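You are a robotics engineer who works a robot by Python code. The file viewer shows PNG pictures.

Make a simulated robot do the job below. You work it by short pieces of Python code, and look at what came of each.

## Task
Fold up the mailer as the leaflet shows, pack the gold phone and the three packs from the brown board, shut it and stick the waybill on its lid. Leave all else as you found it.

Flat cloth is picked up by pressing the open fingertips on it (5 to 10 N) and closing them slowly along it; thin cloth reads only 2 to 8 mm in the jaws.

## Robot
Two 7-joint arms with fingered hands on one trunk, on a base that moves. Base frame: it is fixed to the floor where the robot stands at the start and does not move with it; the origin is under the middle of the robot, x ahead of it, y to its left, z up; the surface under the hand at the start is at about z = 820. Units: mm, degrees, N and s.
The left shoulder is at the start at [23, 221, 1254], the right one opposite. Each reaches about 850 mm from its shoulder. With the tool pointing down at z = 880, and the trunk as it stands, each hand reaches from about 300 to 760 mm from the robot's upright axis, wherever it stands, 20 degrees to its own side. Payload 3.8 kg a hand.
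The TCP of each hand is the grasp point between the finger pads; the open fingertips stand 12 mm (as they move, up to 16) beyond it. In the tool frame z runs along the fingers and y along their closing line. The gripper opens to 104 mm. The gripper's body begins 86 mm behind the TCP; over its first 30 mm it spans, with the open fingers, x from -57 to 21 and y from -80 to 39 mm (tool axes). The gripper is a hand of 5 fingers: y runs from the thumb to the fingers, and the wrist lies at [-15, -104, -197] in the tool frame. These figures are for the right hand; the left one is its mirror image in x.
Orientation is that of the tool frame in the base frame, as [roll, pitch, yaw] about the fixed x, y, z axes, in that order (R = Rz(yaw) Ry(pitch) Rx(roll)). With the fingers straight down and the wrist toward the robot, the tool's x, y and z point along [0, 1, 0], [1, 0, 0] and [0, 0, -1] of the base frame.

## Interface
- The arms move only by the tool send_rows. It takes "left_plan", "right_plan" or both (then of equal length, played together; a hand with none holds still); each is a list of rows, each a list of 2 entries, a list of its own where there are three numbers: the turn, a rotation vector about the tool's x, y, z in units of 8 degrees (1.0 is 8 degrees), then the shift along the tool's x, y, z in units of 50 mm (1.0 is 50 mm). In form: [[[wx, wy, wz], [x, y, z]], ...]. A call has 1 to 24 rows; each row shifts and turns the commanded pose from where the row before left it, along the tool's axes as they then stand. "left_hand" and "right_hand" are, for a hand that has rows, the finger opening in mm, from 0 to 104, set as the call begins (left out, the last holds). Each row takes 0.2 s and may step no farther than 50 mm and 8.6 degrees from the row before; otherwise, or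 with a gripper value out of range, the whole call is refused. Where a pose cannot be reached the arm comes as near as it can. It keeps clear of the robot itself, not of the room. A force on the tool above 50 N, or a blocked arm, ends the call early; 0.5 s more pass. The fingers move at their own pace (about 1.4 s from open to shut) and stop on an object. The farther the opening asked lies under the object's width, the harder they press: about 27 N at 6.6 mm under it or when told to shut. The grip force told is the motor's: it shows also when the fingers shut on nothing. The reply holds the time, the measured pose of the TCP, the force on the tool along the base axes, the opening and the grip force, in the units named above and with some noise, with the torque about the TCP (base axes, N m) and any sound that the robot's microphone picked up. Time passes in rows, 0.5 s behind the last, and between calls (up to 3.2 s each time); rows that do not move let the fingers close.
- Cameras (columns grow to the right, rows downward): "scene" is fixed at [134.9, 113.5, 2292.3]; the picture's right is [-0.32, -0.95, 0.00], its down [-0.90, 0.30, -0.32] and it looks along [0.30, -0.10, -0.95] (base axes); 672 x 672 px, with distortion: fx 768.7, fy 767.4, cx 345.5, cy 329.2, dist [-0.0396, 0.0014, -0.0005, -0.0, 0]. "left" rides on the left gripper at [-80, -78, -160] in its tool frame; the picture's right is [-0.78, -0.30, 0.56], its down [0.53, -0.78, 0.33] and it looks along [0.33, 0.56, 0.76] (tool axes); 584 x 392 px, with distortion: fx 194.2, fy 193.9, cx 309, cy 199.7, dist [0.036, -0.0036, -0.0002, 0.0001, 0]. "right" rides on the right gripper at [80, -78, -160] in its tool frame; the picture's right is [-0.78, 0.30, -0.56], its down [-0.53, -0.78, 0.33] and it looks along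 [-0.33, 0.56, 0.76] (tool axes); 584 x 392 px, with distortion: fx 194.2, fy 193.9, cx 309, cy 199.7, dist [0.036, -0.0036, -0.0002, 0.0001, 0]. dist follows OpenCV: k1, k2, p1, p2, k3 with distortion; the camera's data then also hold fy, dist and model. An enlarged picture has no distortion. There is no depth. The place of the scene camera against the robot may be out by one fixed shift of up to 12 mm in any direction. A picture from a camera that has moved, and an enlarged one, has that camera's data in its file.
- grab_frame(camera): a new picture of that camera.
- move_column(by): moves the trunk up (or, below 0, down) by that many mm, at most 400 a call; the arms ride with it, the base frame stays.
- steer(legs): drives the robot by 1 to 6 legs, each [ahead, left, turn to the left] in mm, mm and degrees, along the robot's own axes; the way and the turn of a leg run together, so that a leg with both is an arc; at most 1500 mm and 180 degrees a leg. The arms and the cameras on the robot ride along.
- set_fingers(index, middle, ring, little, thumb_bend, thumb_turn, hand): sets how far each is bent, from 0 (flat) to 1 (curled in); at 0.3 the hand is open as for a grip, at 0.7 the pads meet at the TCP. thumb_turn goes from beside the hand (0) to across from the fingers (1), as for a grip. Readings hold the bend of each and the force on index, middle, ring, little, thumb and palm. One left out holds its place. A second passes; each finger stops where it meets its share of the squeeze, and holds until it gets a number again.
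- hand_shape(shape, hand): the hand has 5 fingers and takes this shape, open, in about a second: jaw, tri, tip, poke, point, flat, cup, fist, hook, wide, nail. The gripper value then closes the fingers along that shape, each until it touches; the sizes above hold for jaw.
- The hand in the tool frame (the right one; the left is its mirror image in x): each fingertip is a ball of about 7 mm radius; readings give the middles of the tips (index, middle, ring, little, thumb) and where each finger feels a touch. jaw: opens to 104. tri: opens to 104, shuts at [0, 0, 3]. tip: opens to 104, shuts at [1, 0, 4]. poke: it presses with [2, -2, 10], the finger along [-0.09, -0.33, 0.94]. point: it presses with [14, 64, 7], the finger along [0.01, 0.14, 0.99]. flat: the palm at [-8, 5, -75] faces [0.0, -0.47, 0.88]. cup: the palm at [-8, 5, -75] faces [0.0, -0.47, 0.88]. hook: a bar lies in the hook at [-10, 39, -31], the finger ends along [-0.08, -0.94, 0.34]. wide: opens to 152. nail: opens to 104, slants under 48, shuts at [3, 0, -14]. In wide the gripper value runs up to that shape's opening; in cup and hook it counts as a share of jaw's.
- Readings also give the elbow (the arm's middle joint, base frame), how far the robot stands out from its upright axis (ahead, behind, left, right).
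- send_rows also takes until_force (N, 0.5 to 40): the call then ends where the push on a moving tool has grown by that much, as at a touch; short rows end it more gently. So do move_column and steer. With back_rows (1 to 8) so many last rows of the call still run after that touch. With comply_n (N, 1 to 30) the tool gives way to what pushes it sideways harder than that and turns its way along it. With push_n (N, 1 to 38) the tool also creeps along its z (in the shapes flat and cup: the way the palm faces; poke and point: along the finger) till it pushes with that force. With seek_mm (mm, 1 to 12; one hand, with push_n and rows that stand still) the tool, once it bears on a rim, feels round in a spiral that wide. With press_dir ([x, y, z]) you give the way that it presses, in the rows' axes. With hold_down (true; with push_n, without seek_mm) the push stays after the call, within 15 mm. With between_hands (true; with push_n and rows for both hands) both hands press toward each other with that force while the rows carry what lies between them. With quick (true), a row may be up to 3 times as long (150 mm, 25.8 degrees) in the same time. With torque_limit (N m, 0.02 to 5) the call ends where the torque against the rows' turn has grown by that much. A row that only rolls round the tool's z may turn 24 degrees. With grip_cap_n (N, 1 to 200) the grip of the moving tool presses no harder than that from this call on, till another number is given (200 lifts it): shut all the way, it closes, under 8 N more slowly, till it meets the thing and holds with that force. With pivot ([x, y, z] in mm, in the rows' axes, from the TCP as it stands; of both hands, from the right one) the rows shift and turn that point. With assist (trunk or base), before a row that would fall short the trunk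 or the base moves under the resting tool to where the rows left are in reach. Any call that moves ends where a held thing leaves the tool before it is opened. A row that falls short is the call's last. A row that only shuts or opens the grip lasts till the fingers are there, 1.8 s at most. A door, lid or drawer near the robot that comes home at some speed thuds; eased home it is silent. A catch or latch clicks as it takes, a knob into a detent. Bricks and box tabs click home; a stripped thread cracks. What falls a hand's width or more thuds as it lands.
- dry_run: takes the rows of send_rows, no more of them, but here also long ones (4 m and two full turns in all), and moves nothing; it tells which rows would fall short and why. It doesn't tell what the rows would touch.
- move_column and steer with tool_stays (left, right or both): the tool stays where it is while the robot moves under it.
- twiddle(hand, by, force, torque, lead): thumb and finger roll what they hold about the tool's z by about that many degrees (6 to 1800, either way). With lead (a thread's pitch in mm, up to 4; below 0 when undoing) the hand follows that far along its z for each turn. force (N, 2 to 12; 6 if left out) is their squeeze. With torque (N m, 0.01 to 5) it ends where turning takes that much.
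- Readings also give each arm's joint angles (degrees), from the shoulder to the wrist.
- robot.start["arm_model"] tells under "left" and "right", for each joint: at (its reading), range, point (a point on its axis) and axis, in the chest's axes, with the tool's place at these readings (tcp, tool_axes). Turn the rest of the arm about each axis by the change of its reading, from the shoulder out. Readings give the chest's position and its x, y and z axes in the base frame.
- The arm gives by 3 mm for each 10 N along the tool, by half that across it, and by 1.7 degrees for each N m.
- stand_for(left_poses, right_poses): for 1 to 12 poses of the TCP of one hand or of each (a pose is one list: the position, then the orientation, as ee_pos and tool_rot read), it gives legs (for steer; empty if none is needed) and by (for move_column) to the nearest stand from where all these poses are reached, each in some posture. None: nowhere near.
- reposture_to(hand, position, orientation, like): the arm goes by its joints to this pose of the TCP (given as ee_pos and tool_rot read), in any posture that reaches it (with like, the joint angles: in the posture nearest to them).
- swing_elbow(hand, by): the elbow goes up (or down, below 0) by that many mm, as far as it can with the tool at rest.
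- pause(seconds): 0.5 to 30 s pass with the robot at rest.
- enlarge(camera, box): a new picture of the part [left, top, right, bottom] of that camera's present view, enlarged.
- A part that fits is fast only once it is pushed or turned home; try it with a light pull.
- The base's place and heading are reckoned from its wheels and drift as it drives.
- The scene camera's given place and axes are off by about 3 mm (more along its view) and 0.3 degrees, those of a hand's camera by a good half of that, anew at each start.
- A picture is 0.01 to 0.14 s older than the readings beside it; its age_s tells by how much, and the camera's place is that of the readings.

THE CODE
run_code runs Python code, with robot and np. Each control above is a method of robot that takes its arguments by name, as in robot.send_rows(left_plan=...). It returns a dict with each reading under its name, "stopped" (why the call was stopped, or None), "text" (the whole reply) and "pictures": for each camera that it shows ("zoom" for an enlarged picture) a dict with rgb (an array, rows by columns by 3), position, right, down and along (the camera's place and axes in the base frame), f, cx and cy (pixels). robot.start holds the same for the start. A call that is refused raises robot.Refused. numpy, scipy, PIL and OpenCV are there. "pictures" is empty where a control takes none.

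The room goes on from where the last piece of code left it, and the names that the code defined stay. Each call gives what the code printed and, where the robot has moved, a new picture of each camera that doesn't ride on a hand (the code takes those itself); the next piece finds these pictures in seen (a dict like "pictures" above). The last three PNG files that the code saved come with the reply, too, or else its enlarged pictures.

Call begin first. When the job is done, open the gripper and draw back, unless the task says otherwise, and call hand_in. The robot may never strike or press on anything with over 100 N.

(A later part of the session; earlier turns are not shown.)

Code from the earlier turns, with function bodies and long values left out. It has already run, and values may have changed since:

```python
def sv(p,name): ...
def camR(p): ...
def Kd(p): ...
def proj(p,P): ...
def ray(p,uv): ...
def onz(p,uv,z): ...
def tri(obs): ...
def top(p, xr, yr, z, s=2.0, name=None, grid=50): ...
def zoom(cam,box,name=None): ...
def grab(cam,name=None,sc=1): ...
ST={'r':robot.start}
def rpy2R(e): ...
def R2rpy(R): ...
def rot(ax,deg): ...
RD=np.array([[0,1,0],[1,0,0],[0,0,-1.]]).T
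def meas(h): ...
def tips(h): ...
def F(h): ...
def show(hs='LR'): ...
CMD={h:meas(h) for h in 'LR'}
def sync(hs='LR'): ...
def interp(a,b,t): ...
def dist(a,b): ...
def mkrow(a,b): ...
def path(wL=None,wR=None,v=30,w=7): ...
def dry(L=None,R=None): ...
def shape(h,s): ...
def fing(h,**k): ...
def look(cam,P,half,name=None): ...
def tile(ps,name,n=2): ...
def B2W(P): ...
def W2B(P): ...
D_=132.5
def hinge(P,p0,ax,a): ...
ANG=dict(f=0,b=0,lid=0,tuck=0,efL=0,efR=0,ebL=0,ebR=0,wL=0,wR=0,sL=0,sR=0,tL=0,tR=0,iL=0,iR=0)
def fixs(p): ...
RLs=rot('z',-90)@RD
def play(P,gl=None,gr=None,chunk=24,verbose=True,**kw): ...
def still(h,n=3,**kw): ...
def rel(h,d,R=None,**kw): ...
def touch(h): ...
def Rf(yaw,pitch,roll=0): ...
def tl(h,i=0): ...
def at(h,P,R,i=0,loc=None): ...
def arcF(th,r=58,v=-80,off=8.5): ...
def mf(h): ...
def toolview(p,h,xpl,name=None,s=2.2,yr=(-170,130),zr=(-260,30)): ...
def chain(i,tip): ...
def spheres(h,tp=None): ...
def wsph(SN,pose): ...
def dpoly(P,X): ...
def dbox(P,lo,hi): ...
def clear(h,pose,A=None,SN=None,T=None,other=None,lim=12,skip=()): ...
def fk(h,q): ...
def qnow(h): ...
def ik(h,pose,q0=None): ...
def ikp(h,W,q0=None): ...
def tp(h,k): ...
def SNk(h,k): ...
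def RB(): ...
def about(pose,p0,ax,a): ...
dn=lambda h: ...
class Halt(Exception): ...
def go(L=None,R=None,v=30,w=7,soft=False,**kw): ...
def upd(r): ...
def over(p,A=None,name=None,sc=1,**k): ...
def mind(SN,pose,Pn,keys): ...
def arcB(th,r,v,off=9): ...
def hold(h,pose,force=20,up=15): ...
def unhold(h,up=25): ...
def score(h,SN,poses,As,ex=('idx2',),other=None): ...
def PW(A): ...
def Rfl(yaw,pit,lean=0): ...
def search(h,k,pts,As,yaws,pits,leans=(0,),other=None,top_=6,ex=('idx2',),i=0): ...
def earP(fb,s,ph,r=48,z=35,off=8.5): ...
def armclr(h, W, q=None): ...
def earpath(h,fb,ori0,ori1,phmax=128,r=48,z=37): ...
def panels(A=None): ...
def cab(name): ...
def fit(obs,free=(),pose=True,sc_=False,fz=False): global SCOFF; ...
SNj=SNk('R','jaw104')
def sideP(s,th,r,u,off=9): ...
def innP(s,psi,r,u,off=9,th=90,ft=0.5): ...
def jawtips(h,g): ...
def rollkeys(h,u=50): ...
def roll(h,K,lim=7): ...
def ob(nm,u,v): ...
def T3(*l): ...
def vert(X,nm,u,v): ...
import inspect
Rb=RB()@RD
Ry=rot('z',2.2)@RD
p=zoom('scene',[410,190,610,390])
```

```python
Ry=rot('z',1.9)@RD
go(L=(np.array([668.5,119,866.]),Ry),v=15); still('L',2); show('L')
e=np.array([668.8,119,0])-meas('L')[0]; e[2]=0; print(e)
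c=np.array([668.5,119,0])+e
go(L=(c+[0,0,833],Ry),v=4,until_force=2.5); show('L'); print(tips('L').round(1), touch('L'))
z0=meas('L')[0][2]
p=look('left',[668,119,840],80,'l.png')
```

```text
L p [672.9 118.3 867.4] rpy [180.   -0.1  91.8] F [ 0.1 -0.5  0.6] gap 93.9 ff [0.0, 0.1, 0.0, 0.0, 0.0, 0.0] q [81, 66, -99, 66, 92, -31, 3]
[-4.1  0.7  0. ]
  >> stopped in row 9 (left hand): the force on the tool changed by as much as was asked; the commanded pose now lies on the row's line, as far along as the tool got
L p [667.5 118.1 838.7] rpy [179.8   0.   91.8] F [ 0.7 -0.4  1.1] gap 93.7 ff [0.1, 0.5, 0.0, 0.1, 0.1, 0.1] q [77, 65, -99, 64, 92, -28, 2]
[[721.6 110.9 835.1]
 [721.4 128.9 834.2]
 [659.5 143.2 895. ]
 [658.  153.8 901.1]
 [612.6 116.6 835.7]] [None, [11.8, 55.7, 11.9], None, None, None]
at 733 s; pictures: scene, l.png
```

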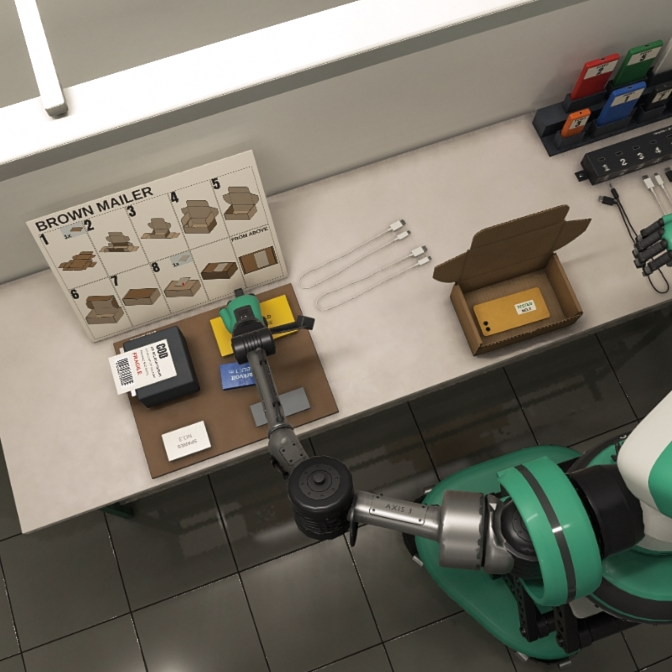

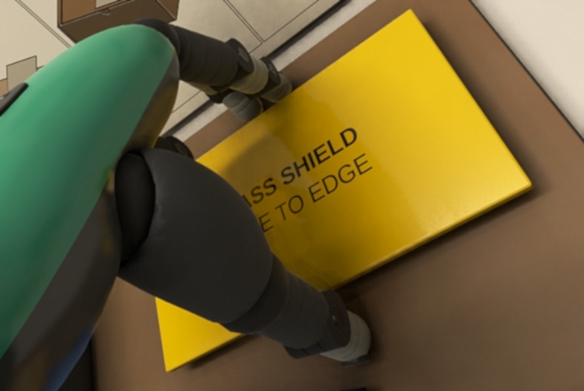

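```python
def goto(h,p,R,v=5,tol=0.8,**kw):
    # go and correct the residual once
    go(**{h:(np.array(p,float),R)},v=v,**kw); still(h,2)
    e=np.array(p,float)-meas(h)[0]
    if np.linalg.norm(e)>tol: go(**{h:(CMD[h][0]+e,R)},v=v); still(h,1)
goto('L',[668.8,119,843.3],Ry,v=3); show('L')
still('L',6,gl=60,grip_cap_n=10); show('L'); print(tips('L').round(1), touch('L'))
rel('L',[0,0,20],v=5); still('L',3); show('L'); print(mf('L'),touch('L'))
p=look('left',[668,119,860],90,'l.png')
```

```text
L p [667.8 118.  843.2] rpy [-179.8   -0.1   91.8] F [-0.1  0.5 -0.6] gap 93.9 ff [0.0, 0.0, 0.0, 0.0, 0.1, 0.0] q [78, 65, -98, 65, 92, -29, 3]
L p [668.  118.  843.6] rpy [-179.8   -0.1   91.8] F [-0.3  0.2 -0.6] gap 80.4 ff [3.8, 4.8, 0.0, 0.1, 8.6, 0.1] q [78, 65, -98, 65, 92, -29, 3]
[[714.  111.3 838.6]
 [714.5 127.7 839.8]
 [661.6 142.6 908.1]
 [661.1 154.5 912.3]
 [622.7 116.1 840.8]] [[-9.7, 41.3, 4.7], [9.0, 40.7, 3.8], None, None, [-1.3, -40.7, 1.5]]
L p [668.9 118.6 863.6] rpy [-179.8   -0.1   91.8] F [-0.5  0.  -1.2] gap 81.4 ff [3.6, 4.8, 0.0, 0.1, 8.4, 0.1] q [79, 66, -98, 67, 90, -32, 4]
[ 0.1 -0.1 -0.4] [[-8.6, 40.9, 5.7], [9.1, 40.5, 3.7], None, None, [-0.2, -40.6, 3.0]]
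at 739 s; pictures: scene, l.png
```

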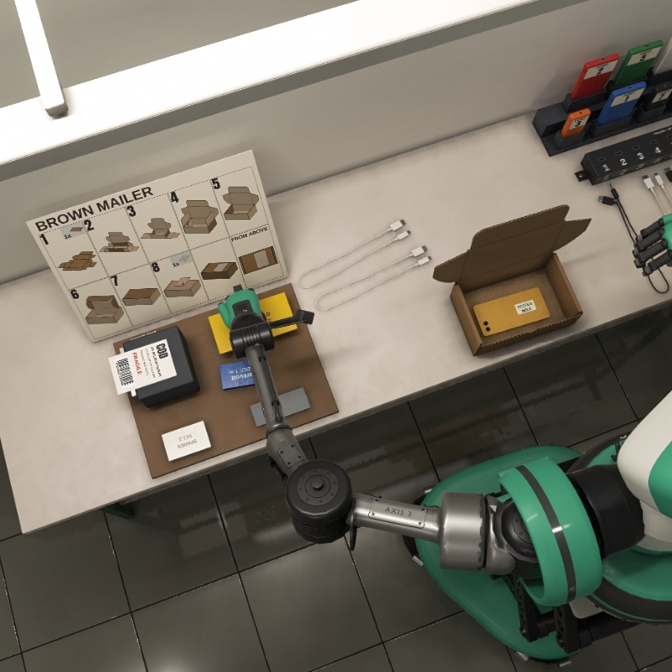

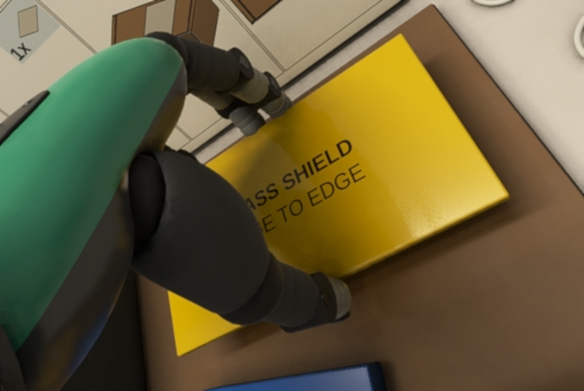

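```python
for u in (62,64,66,68):
    print(u,[clear('L',(B2W([u,0,z]),Rb),lim=14,skip=('table','base')) for z in (16,40,70)])
go(L=[(np.array([640,100,885.]),Ry),(np.array([530,-20,900.]),Rb),(np.array([515,-130,920.]),Rb),(B2W([48,0,100]),Rb)],v=25)
goto('L',B2W([64,0,90]),Rb,v=10); show('L'); print(W2B(meas('L')[0]))
go(L=(CMD['L'][0]+[0,0,-55],Rb),v=5,until_force=2.5); show('L'); print(W2B(meas('L')[0]),touch('L'))
p=grab('left'); over(p,None,'l.png',2)
```

```text
62 ['f:8.1(thb2) b:10.8(mid1)', 'f:9.2(thb2) b:12.4(mid1) lid:12.7(mid1)', 'f:10.7(thb2)']
64 ['b:8.8(mid1) f:10.1(thb2)', 'b:10.4(mid1) lid:10.7(mid1) f:11.2(thb2)', 'lid:12.3(mid1) f:12.7(thb2)']
66 ['b:6.8(mid1) f:12.1(thb2) lid:12.8(mid0)', 'b:8.4(mid1) lid:8.7(mid1) f:13.2(thb2)', 'lid:10.3(mid1) b:12.9(mid2)']
68 ['b:4.8(mid1) lid:10.9(mid0)', 'b:6.4(mid1) lid:6.7(mid1)', 'lid:8.3(mid1) b:11.0(mid2)']
L p [ 536.1 -386.9  911.8] rpy [-180.    -0.2   89.6] F [ 0.3 -0.1 -0.3] gap 80.7 ff [3.4, 4.8, 0.1, 0.0, 8.5, 0.0] q [81, 27, -96, 112, 37, -83, 91]
[63.1  1.1 89.3]
L p [ 536.7 -389.   857.3] rpy [-180.    -0.2   89.5] F [ 0.1  0.1 -0.5] gap 78.5 ff [3.7, 4.8, 0.0, 0.1, 8.6, 0.1] q [76, 25, -100, 108, 31, -78, 93]
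[63.8 -1.  34.8] [[-9.1, 40.0, 4.1], [10.0, 41.3, 4.1], None, None, [0.3, -41.6, 2.7]]
at 750 s; pictures: scene, l.png
```

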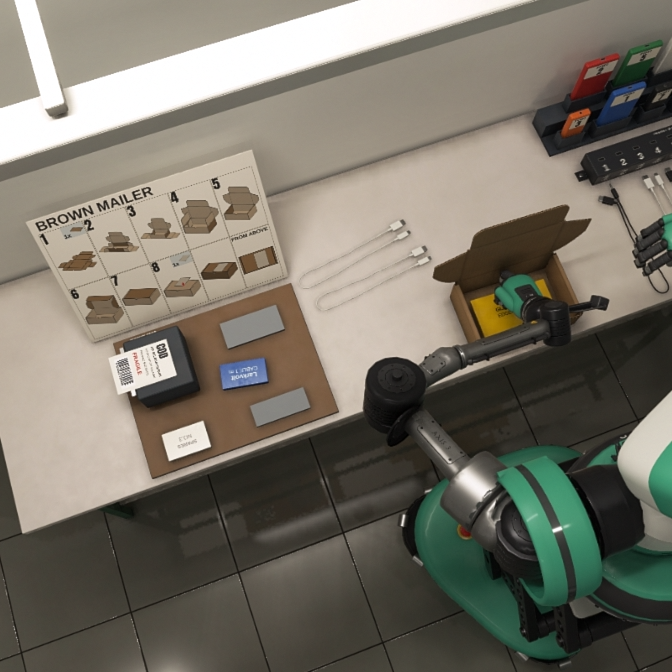

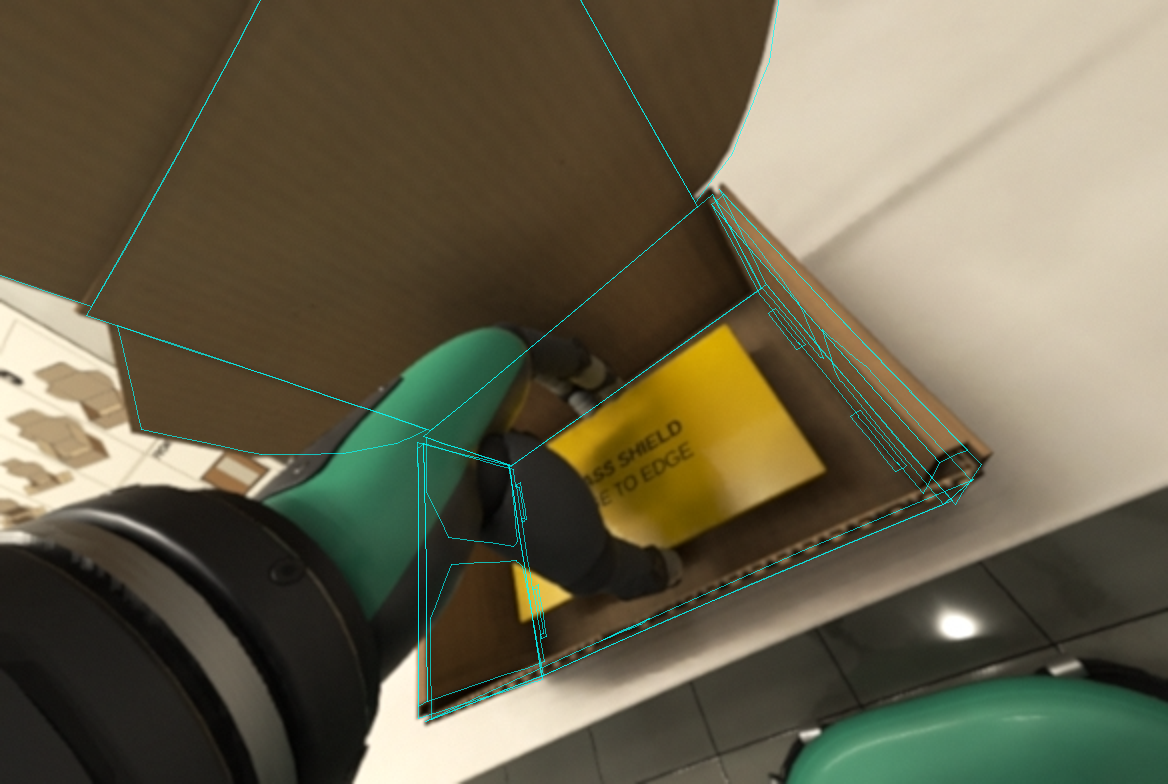

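```python
go(L=(CMD['L'][0]+[3,0,0],Rb),v=3,until_force=2.5)
go(L=(CMD['L'][0]+[0,0,-24],Rb),v=3,until_force=2); show('L'); print(W2B(meas('L')[0]),touch('L'))
still('L',4,gl=87); show('L'); print(touch('L'))
go(L=(CMD['L'][0]+[-1.5,0,85],Rb),v=8,until_force=3,soft=True); show('L'); print(W2B(meas('L')[0]))
p=grab('left','l.png',2)
```

```text
>> stopped in row 8 (left hand): the force on the tool changed by as much as was asked; the commanded pose now lies on the row's line, as far along as the tool got
L p [ 539.6 -388.   837.8] rpy [-180.    -0.2   89.6] F [0.1 0.7 0.4] gap 78.1 ff [3.7, 4.7, 0.0, 0.1, 8.4, 0.0] q [75, 24, -102, 105, 29, -76, 94]
[66.7  0.  15.3] [[-8.5, 40.6, 4.6], [9.3, 40.3, 3.5], None, None, [-1.0, -40.4, 3.1]]
L p [ 539.4 -388.   837.8] rpy [-180.    -0.2   89.6] F [ 0.7  0.1 -0.2] gap 87.0 ff [0.0, 0.1, 0.0, 0.0, 0.0, 0.1] q [75, 24, -102, 105, 30, -76, 94]
None
L p [ 538.4 -388.5  922.5] rpy [-179.9   -0.3   90. ] F [ 0.4 -1.2 -1.2] gap 87.0 ff [0.0, 0.1, 0.0, 0.1, 0.0, 0.0] q [81, 27, -95, 112, 38, -84, 91]
[ 65.5  -0.5 100. ]
at 759 s; pictures: scene, l.png
```

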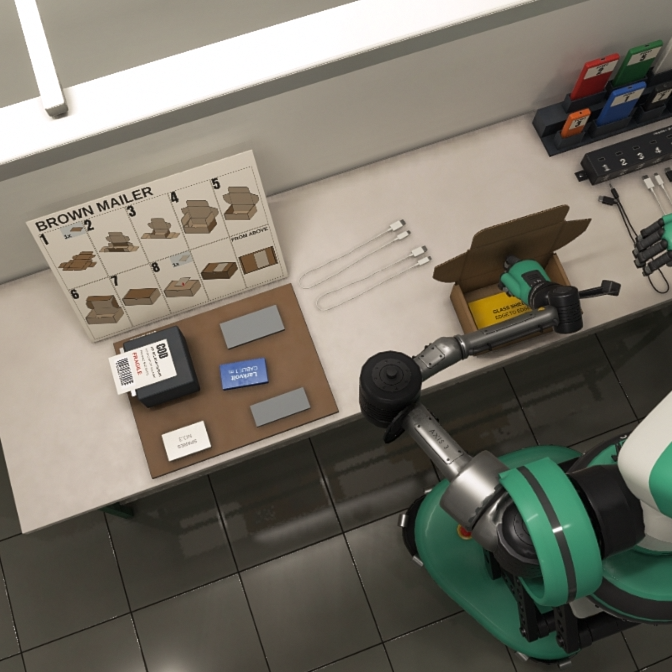

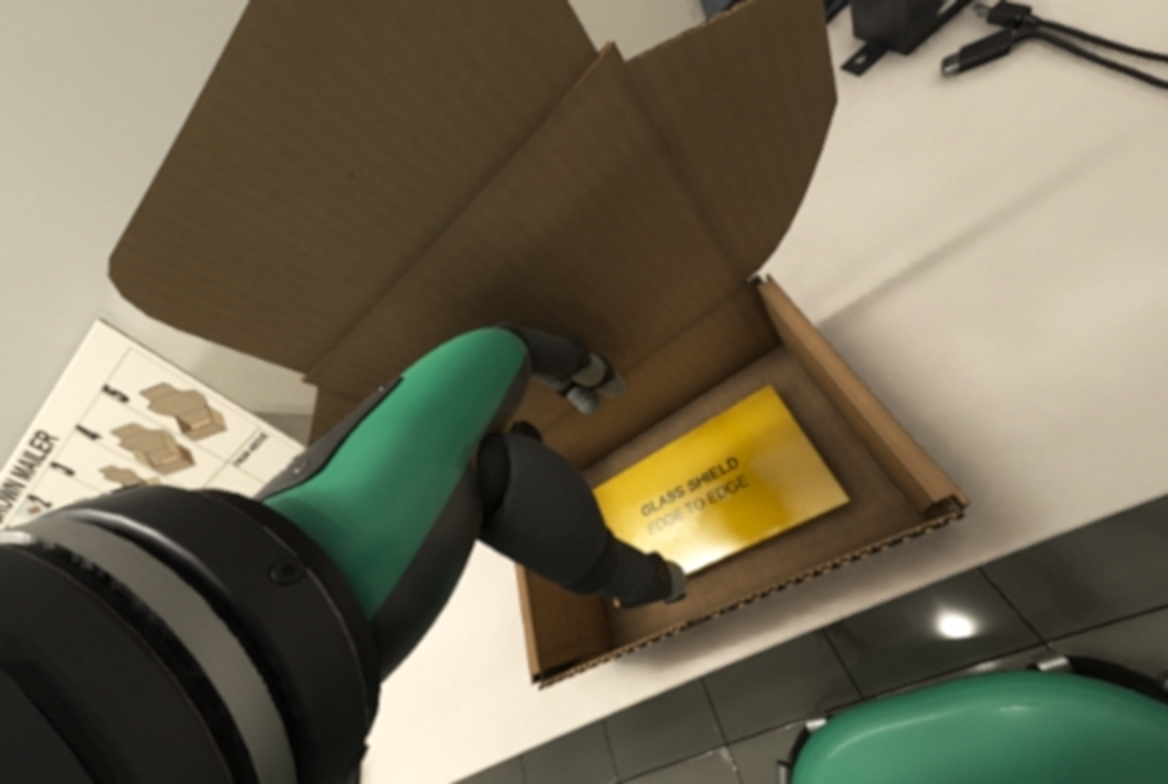

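```python
Rbl=rot('z',-8.3)@RD
go(L=[(B2W([48,0,110]),Rb),(np.array([520,-130,935.]),Rb),(np.array([578,165,905.]),Rbl)],v=35,gl=64); goto('L',[578.3,165,880],Rbl,v=15); show('L')
p=look('left',[578,150,843],80); top(p,(510,650),(90,240),843,5,'t1.png',grid=10)
Rq=RB()@RLs
print(Rq.round(2))
for u in (68,72): print(u,[clear('L',(B2W([u,v,z]),Rq),lim=16,skip=('table','base')) for z in (26,60,100) for v in (34,-34)])
print(dry(L=[(np.array([530,0,920.]),RD),(np.array([520,-130,920.]),rot('z',-45)@RD),(B2W([55,34,100]),Rq),(B2W([70,34,25]),Rq)]))
```

```text
L p [579.  165.1 880.2] rpy [-179.9    0.2   81.8] F [ 0.1 -0.9 -0.6] gap 64.3 ff [0.1, 0.0, 0.1, 0.0, 0.1, 0.1] q [73, 84, -91, 78, 109, -33, -26]
[[ 1. -0.  0.]
 [-0. -1.  0.]
 [ 0.  0. -1.]]
68 ['iL:13.5(thb1) tL:14.5(thb0)', 'iR:8.5(mid0) tR:9.8(mid0) ebR:12.3(mid0) sR:14.5(mid0)', 'tL:14.8(thb1) iL:14.8(thb1)', 'tR:12.3(mid1) iR:12.3(mid1)', '', '']
72 ['lid:12.6(lit0) iL:13.5(thb1) tL:14.5(thb0)', 'iR:8.5(mid0) tR:9.8(mid0) ebR:11.9(mid0) lid:12.6(lit0) sR:14.5(mid0)', 'lid:14.7(lit0) tL:14.8(thb1) iL:14.8(thb1)', 'tR:12.3(mid1) iR:12.3(mid1) lid:14.7(lit0)', '', '']
every row is in reach
left fingertips at the last pose, as now bent (base frame): [[534.0, -394.0, 843.0], [552.0, -394.0, 843.0], [569.0, -348.0, 902.0], [580.0, -347.0, 909.0], [543.0, -316.0, 844.0]]
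at 765 s; pictures: scene, t1.png
```

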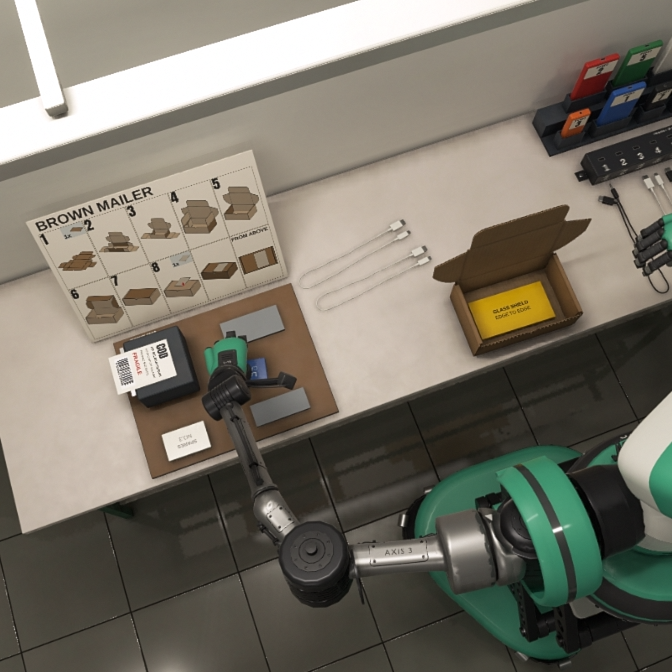

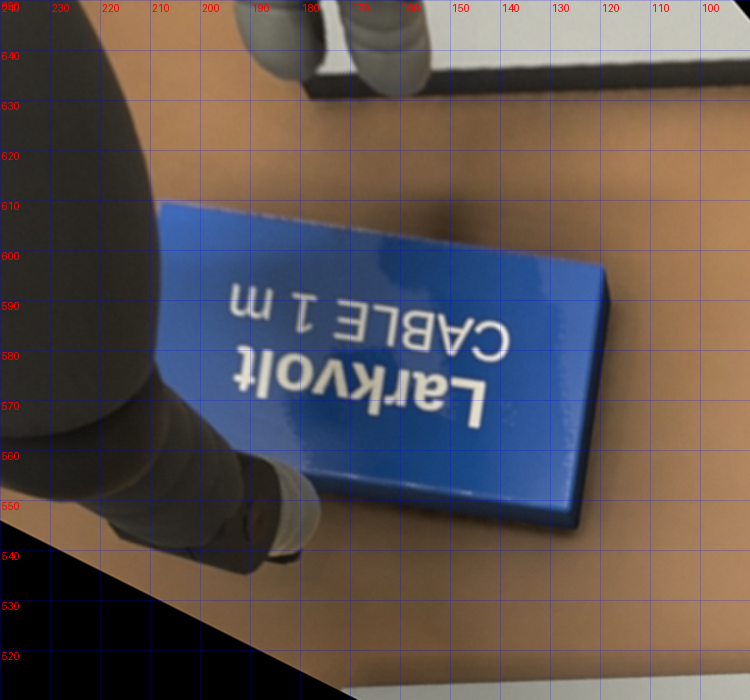

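```python
go(L=(CMD['L'][0]+[0,1.5,-38],Rbl),v=5,until_force=2.5); goto('L',[578.8,166.7,841.5],Rbl,v=3); show('L')
still('L',6,gl=30,grip_cap_n=10); show('L'); print(tips('L').round(1), touch('L'))
rel('L',[0,0,25],v=6); still('L',3); show('L'); print(mf('L'),touch('L'))
p=look('left',[578,166,860],70,'l.png')
if ST['r']['left_gap_mm' if 'left_gap_mm' in ST['r'] else [k for k in ST['r'] if k.startswith('left') and ('gap' in k or 'open' in k)][0]]>40:
    go(L=[(np.array([560,130,895.]),Rbl),(np.array([520,-130,920.]),rot('z',-45)@RD),(B2W([52,0,105]),Rq)],v=28)
    goto('L',B2W([71,-33,92]),Rq,v=10); show('L'); print(W2B(meas('L')[0]))
    p=grab('left'); over(p,None,'l2.png',2)
```

```text
L p [578.8 166.  840.1] rpy [-179.9    0.2   81.8] F [-0.7 -0.2 -1. ] gap 64.3 ff [0.0, 0.1, 0.1, 0.1, 0.0, 0.1] q [68, 80, -92, 73, 114, -29, -31]
L p [578.8 165.9 840. ] rpy [-179.9    0.2   81.8] F [ 0.2  0.3 -0.2] gap 44.2 ff [4.8, 4.6, 0.0, 0.0, 9.3, 0.0] q [68, 80, -92, 73, 114, -29, -31]
[[605.7 152.9 836.7]
 [609.3 170.6 835.9]
 [575.9 192.2 903.5]
 [578.6 204.2 909.7]
 [548.  170.9 837.9]] [[-9.4, 23.9, 4.6], [9.1, 24.2, 3.4], None, None, [-0.1, -25.4, 2.7]]
L p [578.8 168.5 865.7] rpy [-179.9    0.2   81.8] F [ 0.4 -0.6 -0.2] gap 44.1 ff [4.8, 4.8, 0.1, 0.0, 9.3, 0.0] q [70, 82, -90, 76, 111, -32, -28]
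[ 0.1 -0.1 -0.2] [[-9.4, 24.7, 4.2], [9.4, 23.9, 2.7], None, None, [0.7, -25.7, 3.4]]
L p [ 542.1 -420.5  913.2] rpy [179.9   0.   -0.2] F [ 0.1  0.2 -0.9] gap 44.2 ff [4.8, 5.0, 0.0, 0.0, 9.5, 0.0] q [78, 29, -88, 90, 97, -53, -36]
[ 69.3 -32.5  90.7]
at 781 s; pictures: scene, l.png, l2.png
```

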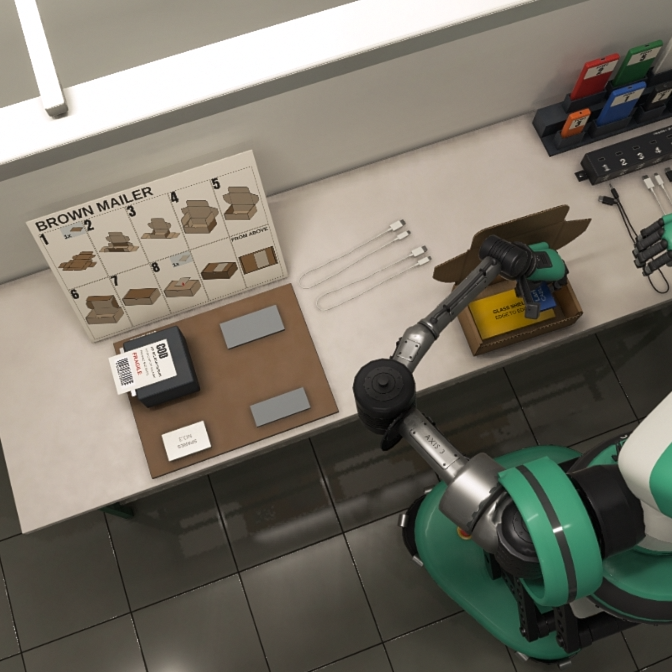

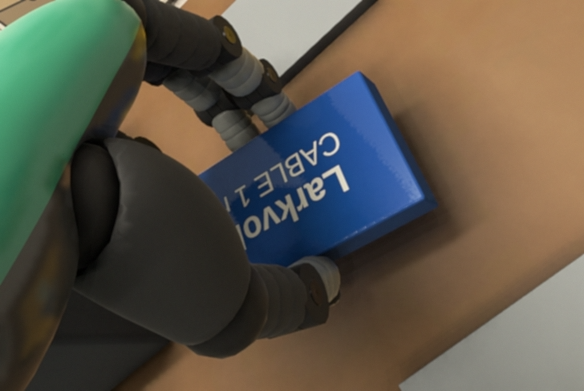

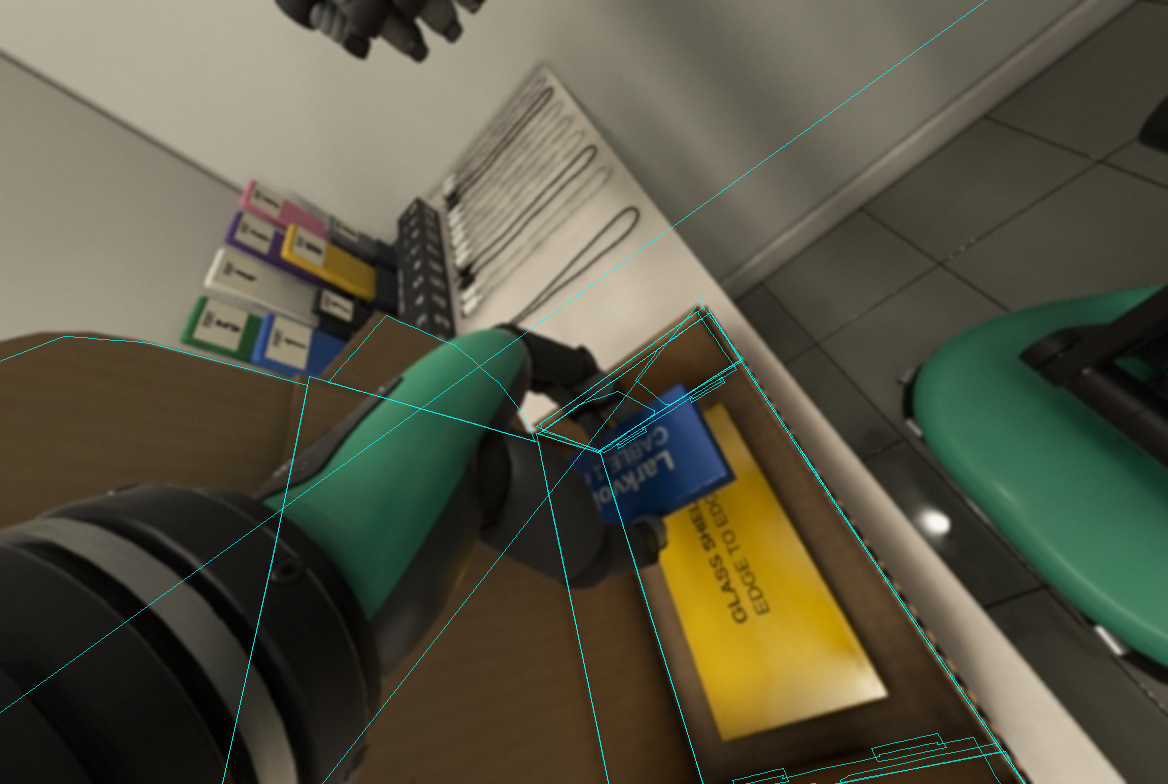

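```python
go(L=(CMD['L'][0]+[2,0,-50],Rq),v=5,until_force=2.5); show('L'); print(W2B(meas('L')[0]),touch('L'))
go(L=(CMD['L'][0]+[0,0,-20],Rq),v=3,until_force=2); show('L'); print(W2B(meas('L')[0]),touch('L'))
still('L',4,gl=58); show('L'); print(touch('L'))
go(L=(CMD['L'][0]+[-2,0,80],Rq),v=8,until_force=3,soft=True); show('L'); print(W2B(meas('L')[0]))
p=grab('left','l.png',2)
Rw=rot('z',1)@RD
go(L=[(B2W([48,0,112]),Rq),(np.array([510,-130,935.]),rot('z',-45)@RD),(np.array([490,150,915.]),RD),(np.array([484,300,900.]),Rw)],v=35,gl=68); goto('L',[484,305,880],Rw,v=15); show('L')
p=look('left',[484,295,842],80); top(p,(420,560),(230,380),842,5,'t1.png',grid=10)
```

```text
L p [ 543.6 -421.4  863.1] rpy [179.9   0.   -0.2] F [-0.7 -0.8  0.1] gap 44.2 ff [4.7, 4.9, 0.0, 0.1, 9.6, 0.0] q [74, 27, -91, 86, 96, -48, -40]
[ 70.8 -33.4  40.6] [[-8.0, 23.9, 4.2], [8.8, 24.2, 3.8], None, None, [0.7, -26.1, 3.6]]
  >> stopped in row 7 (left hand): the force on the tool changed by as much as was asked; the commanded pose now lies on the row's line, as far along as the tool got
L p [ 544.4 -421.4  848.9] rpy [179.9   0.   -0.2] F [0.7 0.8 1.3] gap 44.8 ff [4.8, 5.0, 0.0, 0.0, 9.7, 0.1] q [73, 26, -91, 84, 96, -48, -41]
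[ 71.6 -33.3  26.4] [[-9.1, 24.6, 4.3], [8.4, 23.9, 4.1], None, None, [0.1, -26.3, 2.4]]
L p [ 544.5 -421.3  848.6] rpy [179.9   0.   -0.2] F [ 0.1  0.2 -0.1] gap 57.5 ff [0.0, 0.0, 0.0, 0.1, 0.0, 0.1] q [73, 26, -91, 84, 96, -48, -41]
None
L p [ 543.6 -419.7  928.2] rpy [179.9   0.   -0.2] F [-0.2  1.3  0.3] gap 57.5 ff [0.0, 0.0, 0.0, 0.1, 0.0, 0.0] q [80, 29, -88, 91, 98, -54, -35]
[ 70.8 -31.7 105.7]
L p [483.8 304.6 880.3] rpy [-180.     0.    91.2] F [-0.4  0.2 -0.5] gap 67.4 ff [0.0, 0.0, 0.1, 0.1, 0.0, 0.0] q [77, 92, -102, 64, 135, -36, -51]
at 799 s; pictures: scene, l.png, t1.png
```

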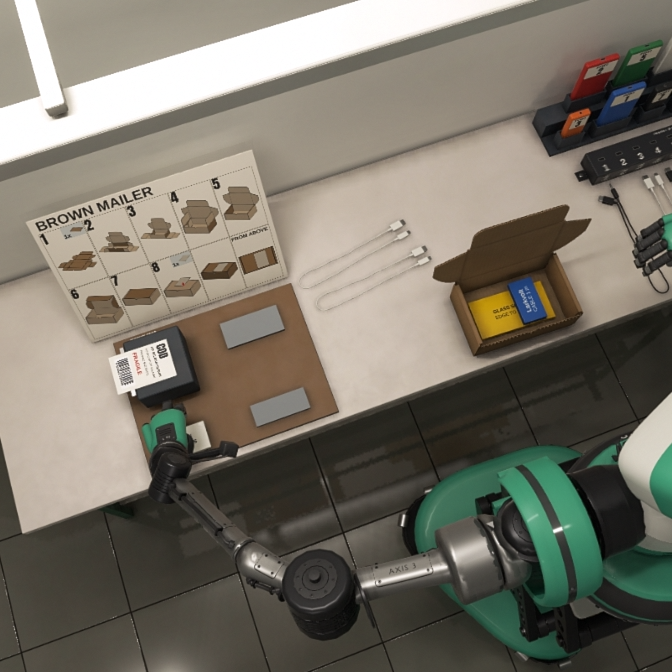

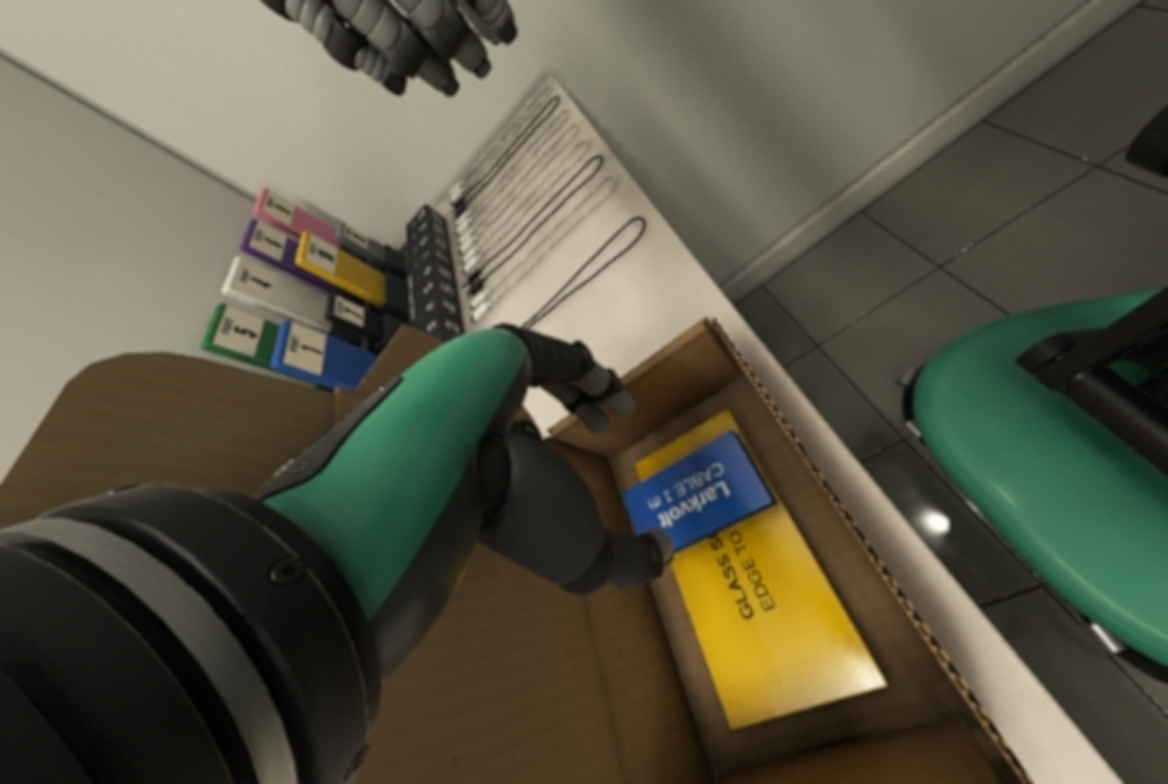

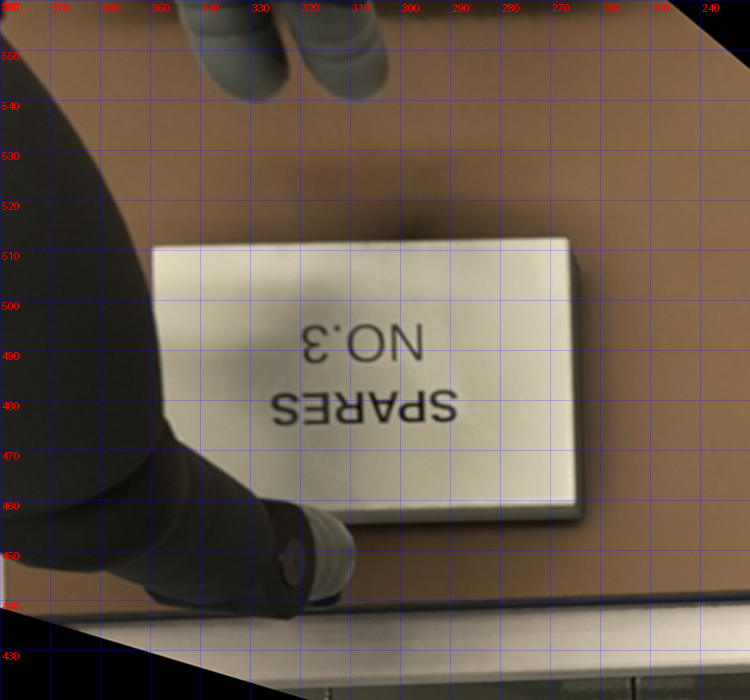

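```python
Rw=rot('z',1.3)@RD
go(L=(CMD['L'][0]+[1,2,-37],Rw),v=5,until_force=2.5); show('L')
go(L=(CMD['L'][0]+np.array([484.9,307.3,840.8])-meas('L')[0],Rw),v=2,until_force=2.5); show('L')
still('L',6,gl=30,grip_cap_n=10); show('L'); print(tips('L').round(1), touch('L'))
rel('L',[0,0,30],v=6); still('L',3); show('L'); print(mf('L'),touch('L'))
p=look('left',[485,307,865],70,'l.png')
print([clear('L',(B2W([71,38,z]),Rq),lim=16,skip=('table','base')) for z in (26,60,100)])
if np.linalg.norm(tips('L')[0]-tips('L')[4])>55:
    go(L=[(np.array([490,200,890.]),Rw),(np.array([510,-130,920.]),rot('z',-45)@RD),(B2W([52,38,105]),Rq)],v=28)
    goto('L',B2W([71,38,92]),Rq,v=10); show('L'); print(W2B(meas('L')[0]))
    p=grab('left','l2.png',2)
```

```text
L p [484.7 306.  843.2] rpy [-180.     0.    91.2] F [-0.5 -0.3  0.2] gap 67.4 ff [0.1, 0.0, 0.1, 0.1, 0.1, 0.1] q [72, 87, -104, 58, 147, -32, -60]
L p [484.2 306.7 839.6] rpy [-180.     0.    91.2] F [-0.5  0.2  0.3] gap 67.4 ff [0.0, 0.5, 0.0, 0.0, 0.0, 0.1] q [72, 87, -104, 58, 149, -32, -61]
L p [484.2 306.5 839.8] rpy [-180.     0.    91.2] F [-1.1 -0.6  0. ] gap 48.1 ff [5.3, 4.8, 0.0, 0.0, 9.6, 0.1] q [72, 87, -104, 58, 149, -32, -61]
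[[515.3 298.9 835.4]
 [515.4 315.5 835.9]
 [477.6 331.3 904. ]
 [477.1 342.1 910. ]
 [451.2 305.2 836.6]] [[-8.8, 27.3, 4.7], [8.8, 26.3, 3.5], None, None, [0.3, -28.2, 3.0]]
L p [484.6 306.7 869.9] rpy [-180.     0.    91.2] F [-0.9  0.1 -0.7] gap 48.1 ff [4.7, 4.8, 0.0, 0.0, 9.6, 0.1] q [75, 90, -101, 62, 138, -35, -53]
[ 0.3  0.  -0.4] [[-8.5, 25.6, 4.0], [8.9, 25.8, 3.3], None, None, [0.1, -27.4, 3.6]]
['tL:12.5(thb0) iL:12.5(thb0) lid:13.6(lit0)', 'tL:14.8(thb1) iL:14.8(thb1) lid:15.7(lit0)', '']
L p [ 544.4 -349.5  914.6] rpy [179.9   0.1  -0.2] F [ 0.5  0.1 -0.7] gap 48.0 ff [4.6, 4.4, 0.0, 0.0, 9.3, 0.0] q [79, 40, -89, 95, 103, -53, -44]
[71.3 38.6 92.1]
at 813 s; pictures: scene, l.png, l2.png
```

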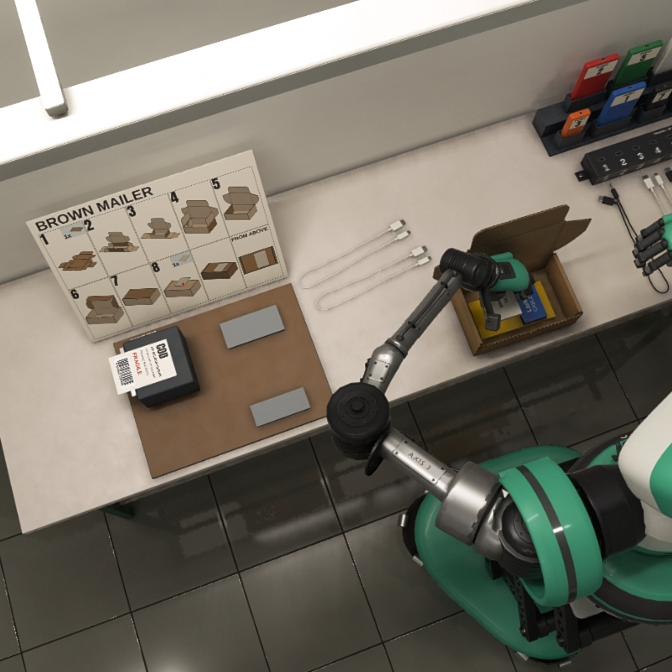

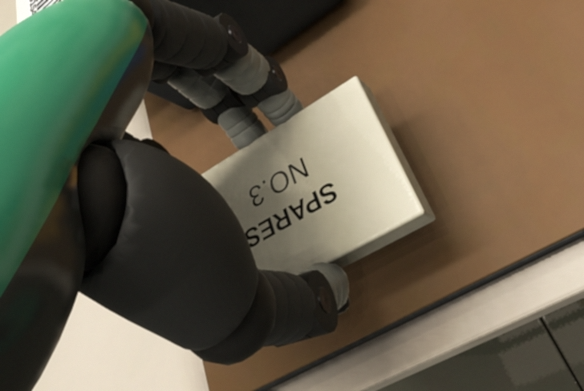

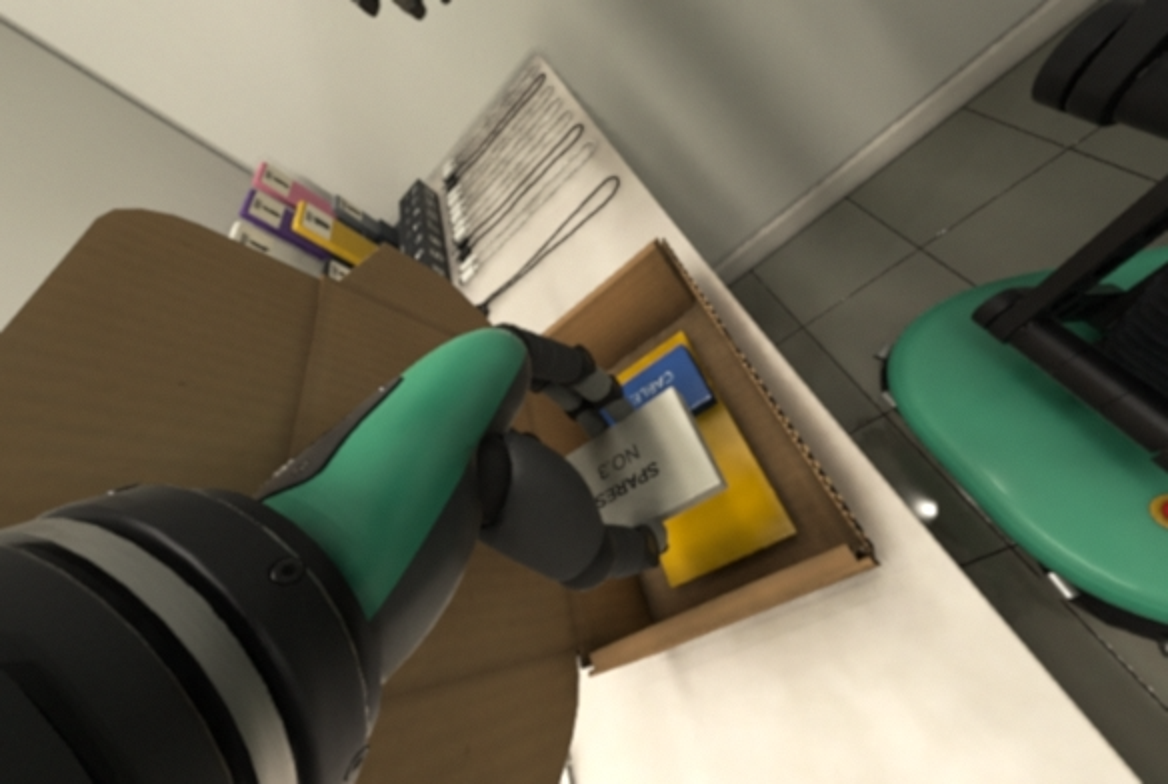

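```python
go(L=(CMD['L'][0]+[0,0,-52],Rq),v=5,until_force=2.5); show('L'); print(W2B(meas('L')[0]),touch('L'))
go(L=(CMD['L'][0]+[0,0,-20],Rq),v=3,until_force=2); show('L'); print(W2B(meas('L')[0]),touch('L'))
still('L',4,gl=60); show('L'); print(touch('L'))
go(L=(CMD['L'][0]+[-2,0,80],Rq),v=8,until_force=3,soft=True); show('L'); print(W2B(meas('L')[0]))
go(L=[(B2W([45,60,115]),Rq),(np.array([490,-120,950.]),Rq)],v=30)
p=zoom('scene',[410,190,610,390]); over(p,None,'s.png',1.5)
```

```text
L p [ 544.1 -349.7  861.7] rpy [179.8   0.2  -0.1] F [ 0.7 -0.3 -0.5] gap 48.0 ff [4.6, 4.6, 0.0, 0.0, 9.3, 0.0] q [74, 38, -90, 91, 101, -50, -48]
[71.  38.4 39.2] [[-8.4, 26.5, 3.9], [8.6, 26.4, 4.5], None, None, [0.9, -26.8, 2.7]]
  >> stopped in row 6 (left hand): the force on the tool changed by as much as was asked; the commanded pose now lies on the row's line, as far along as the tool got
L p [ 543.2 -349.6  850.6] rpy [179.7   0.   -0.1] F [0.6 0.8 0.3] gap 48.0 ff [4.8, 5.1, 0.1, 0.0, 9.2, 0.0] q [72, 37, -90, 90, 100, -49, -49]
[70.1 38.4 28.1] [[-7.8, 25.8, 4.3], [7.9, 27.3, 3.8], None, None, [0.0, -27.3, 2.9]]
L p [ 543.1 -349.4  850.5] rpy [179.8   0.   -0.1] F [-0.1 -0.2  0. ] gap 61.0 ff [0.1, 0.2, 0.0, 0.0, 0.0, 0.1] q [72, 37, -90, 90, 100, -49, -49]
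None
L p [ 541.9 -349.6  930.5] rpy [-179.9    0.2   -0.1] F [ 0.4  0.7 -0.7] gap 60.8 ff [0.1, 0.0, 0.1, 0.1, 0.1, 0.1] q [80, 40, -87, 97, 102, -55, -42]
[ 68.8  38.4 108. ]
at 826 s; pictures: scene, s.png
```

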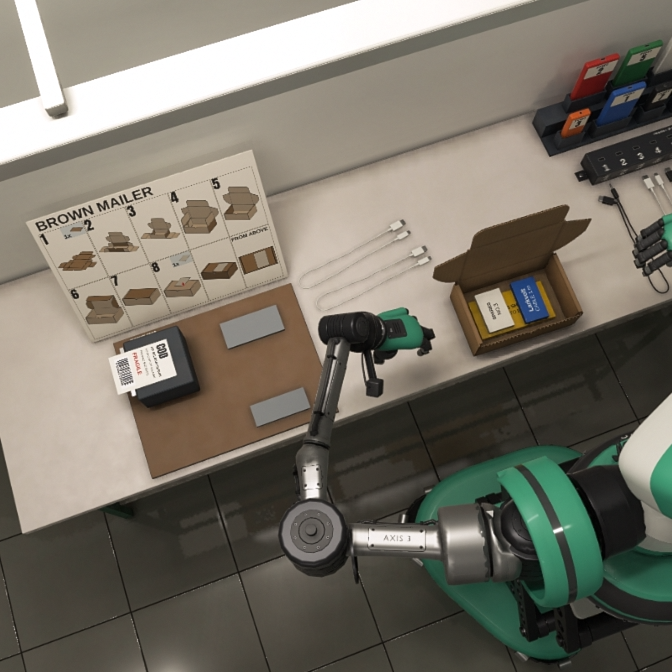

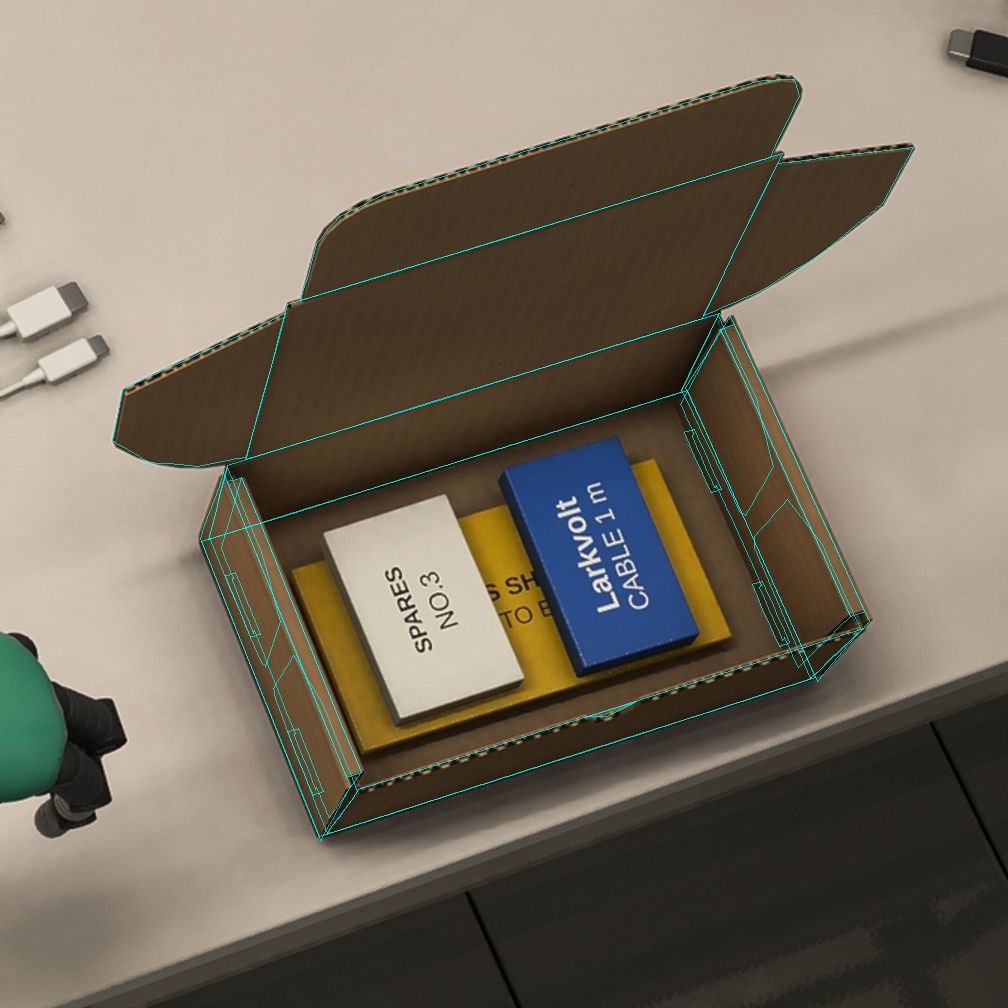

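```python
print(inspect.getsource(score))
def alpha(): return 180-ANG['b']-ANG['lid']
def LF(al=None,b=None):
    b=ANG['b'] if b is None else b; al=alpha() if al is None else al
    H=np.array([D_+70*np.cos(np.radians(b)),0,70*np.sin(np.radians(b))]); a=np.radians(al)
    return H,np.array([-np.cos(a),0,np.sin(a)]),np.array([np.sin(a),0,np.cos(a)])
def LP(s,v,n,al=None,b=None):
    H,es,en=LF(al,b); return B2W(H+s*es+np.array([0,v,0.])+n*en)
def W2L(P,al=None,b=None):
    H,es,en=LF(al,b); X=np.atleast_2d(W2B(np.array(P,float)))-H; return np.c_[X@es,X[:,1],X@en].round(1)
def wingP(sd,w,s,d,off=8.5,al=None,b=None):
    w=np.radians(w); return LP(s,sd*(97+d*np.cos(w)+off*np.sin(w)),-d*np.sin(w)+off*np.cos(w),al,b)
def tuckP(t,r,v,off=8.5,al=None,b=None):
    t=np.radians(t); return LP(129.5+r*np.cos(t)+off*np.sin(t),v,-r*np.sin(t)+off*np.cos(t),al,b)
def Rside(h,phi,tilt=0,al=None,roll=0):
    # tool z points inward, turned by phi toward the lid's inner side; x along the lid; tilt>0 lifts the wrist along the lid
    H,es,en=LF(al); sd=1 if h=='L' else -1; inn=np.array([0,-sd,0.]); f=np.radians(phi)
    z=inn*np.cos(f)-en*np.sin(f); y=inn*np.sin(f)+en*np.cos(f); R=np.c_[np.cross(y,z),y,z]
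    if tilt:
        from scipy.spatial.transform import Rotation as Ro
        ax=np.cross(z,-es); R=Ro.from_rotvec(ax*np.radians(tilt)).as_matrix()@R
    return RB()@R@rot('z',roll)
ws=[0,20,40,60,80,100]
for k in ('point','poke'):
  SN=SNk('R',k); l=tp('R',k)[0]
  for phi in (10,25,40):
    for tilt in (0,20,40):
        R=Rside('R',phi,tilt); P_=[at('R',wingP(-1,w,68,52),R,loc=l) for w in ws]
        q=qnow('R'); em=0
        for x in [interp(CMD['R'],P_[0],t) for t in (.3,.6,1)]+P_: q,e=ik('R',x,q); em=max(em,e)
        print(k,phi,tilt,'clr %.1f'%score('R',SN,P_,[{'wR':w} for w in ws],('idx2',),None),'err %.1f'%em,q.round(0).astype(int).tolist())
SNj=spheres('L',jawtips('L',36))
for pit in (0,15,25):
    R=Rfl(-90,pit,0); print(pit,clear('L',(B2W([45,103.5,52]),R),SN=SNj,lim=15))
```

```text
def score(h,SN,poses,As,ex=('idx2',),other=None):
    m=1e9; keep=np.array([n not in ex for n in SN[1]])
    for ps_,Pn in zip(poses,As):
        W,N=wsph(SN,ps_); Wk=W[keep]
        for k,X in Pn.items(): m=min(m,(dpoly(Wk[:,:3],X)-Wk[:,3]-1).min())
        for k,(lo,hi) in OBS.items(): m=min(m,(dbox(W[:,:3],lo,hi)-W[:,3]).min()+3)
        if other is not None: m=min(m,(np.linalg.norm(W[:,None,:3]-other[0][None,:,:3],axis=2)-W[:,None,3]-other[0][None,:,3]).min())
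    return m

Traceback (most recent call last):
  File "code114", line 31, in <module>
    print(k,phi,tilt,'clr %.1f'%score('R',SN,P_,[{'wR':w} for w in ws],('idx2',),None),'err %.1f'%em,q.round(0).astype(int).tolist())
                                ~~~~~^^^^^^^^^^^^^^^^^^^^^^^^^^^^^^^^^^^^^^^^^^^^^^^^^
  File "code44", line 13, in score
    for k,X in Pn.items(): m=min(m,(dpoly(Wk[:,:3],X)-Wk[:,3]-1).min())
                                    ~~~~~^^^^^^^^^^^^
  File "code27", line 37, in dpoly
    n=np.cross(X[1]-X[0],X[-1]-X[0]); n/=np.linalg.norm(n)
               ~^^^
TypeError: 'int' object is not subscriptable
at 826 s; pictures: none, as the robot has not moved
```

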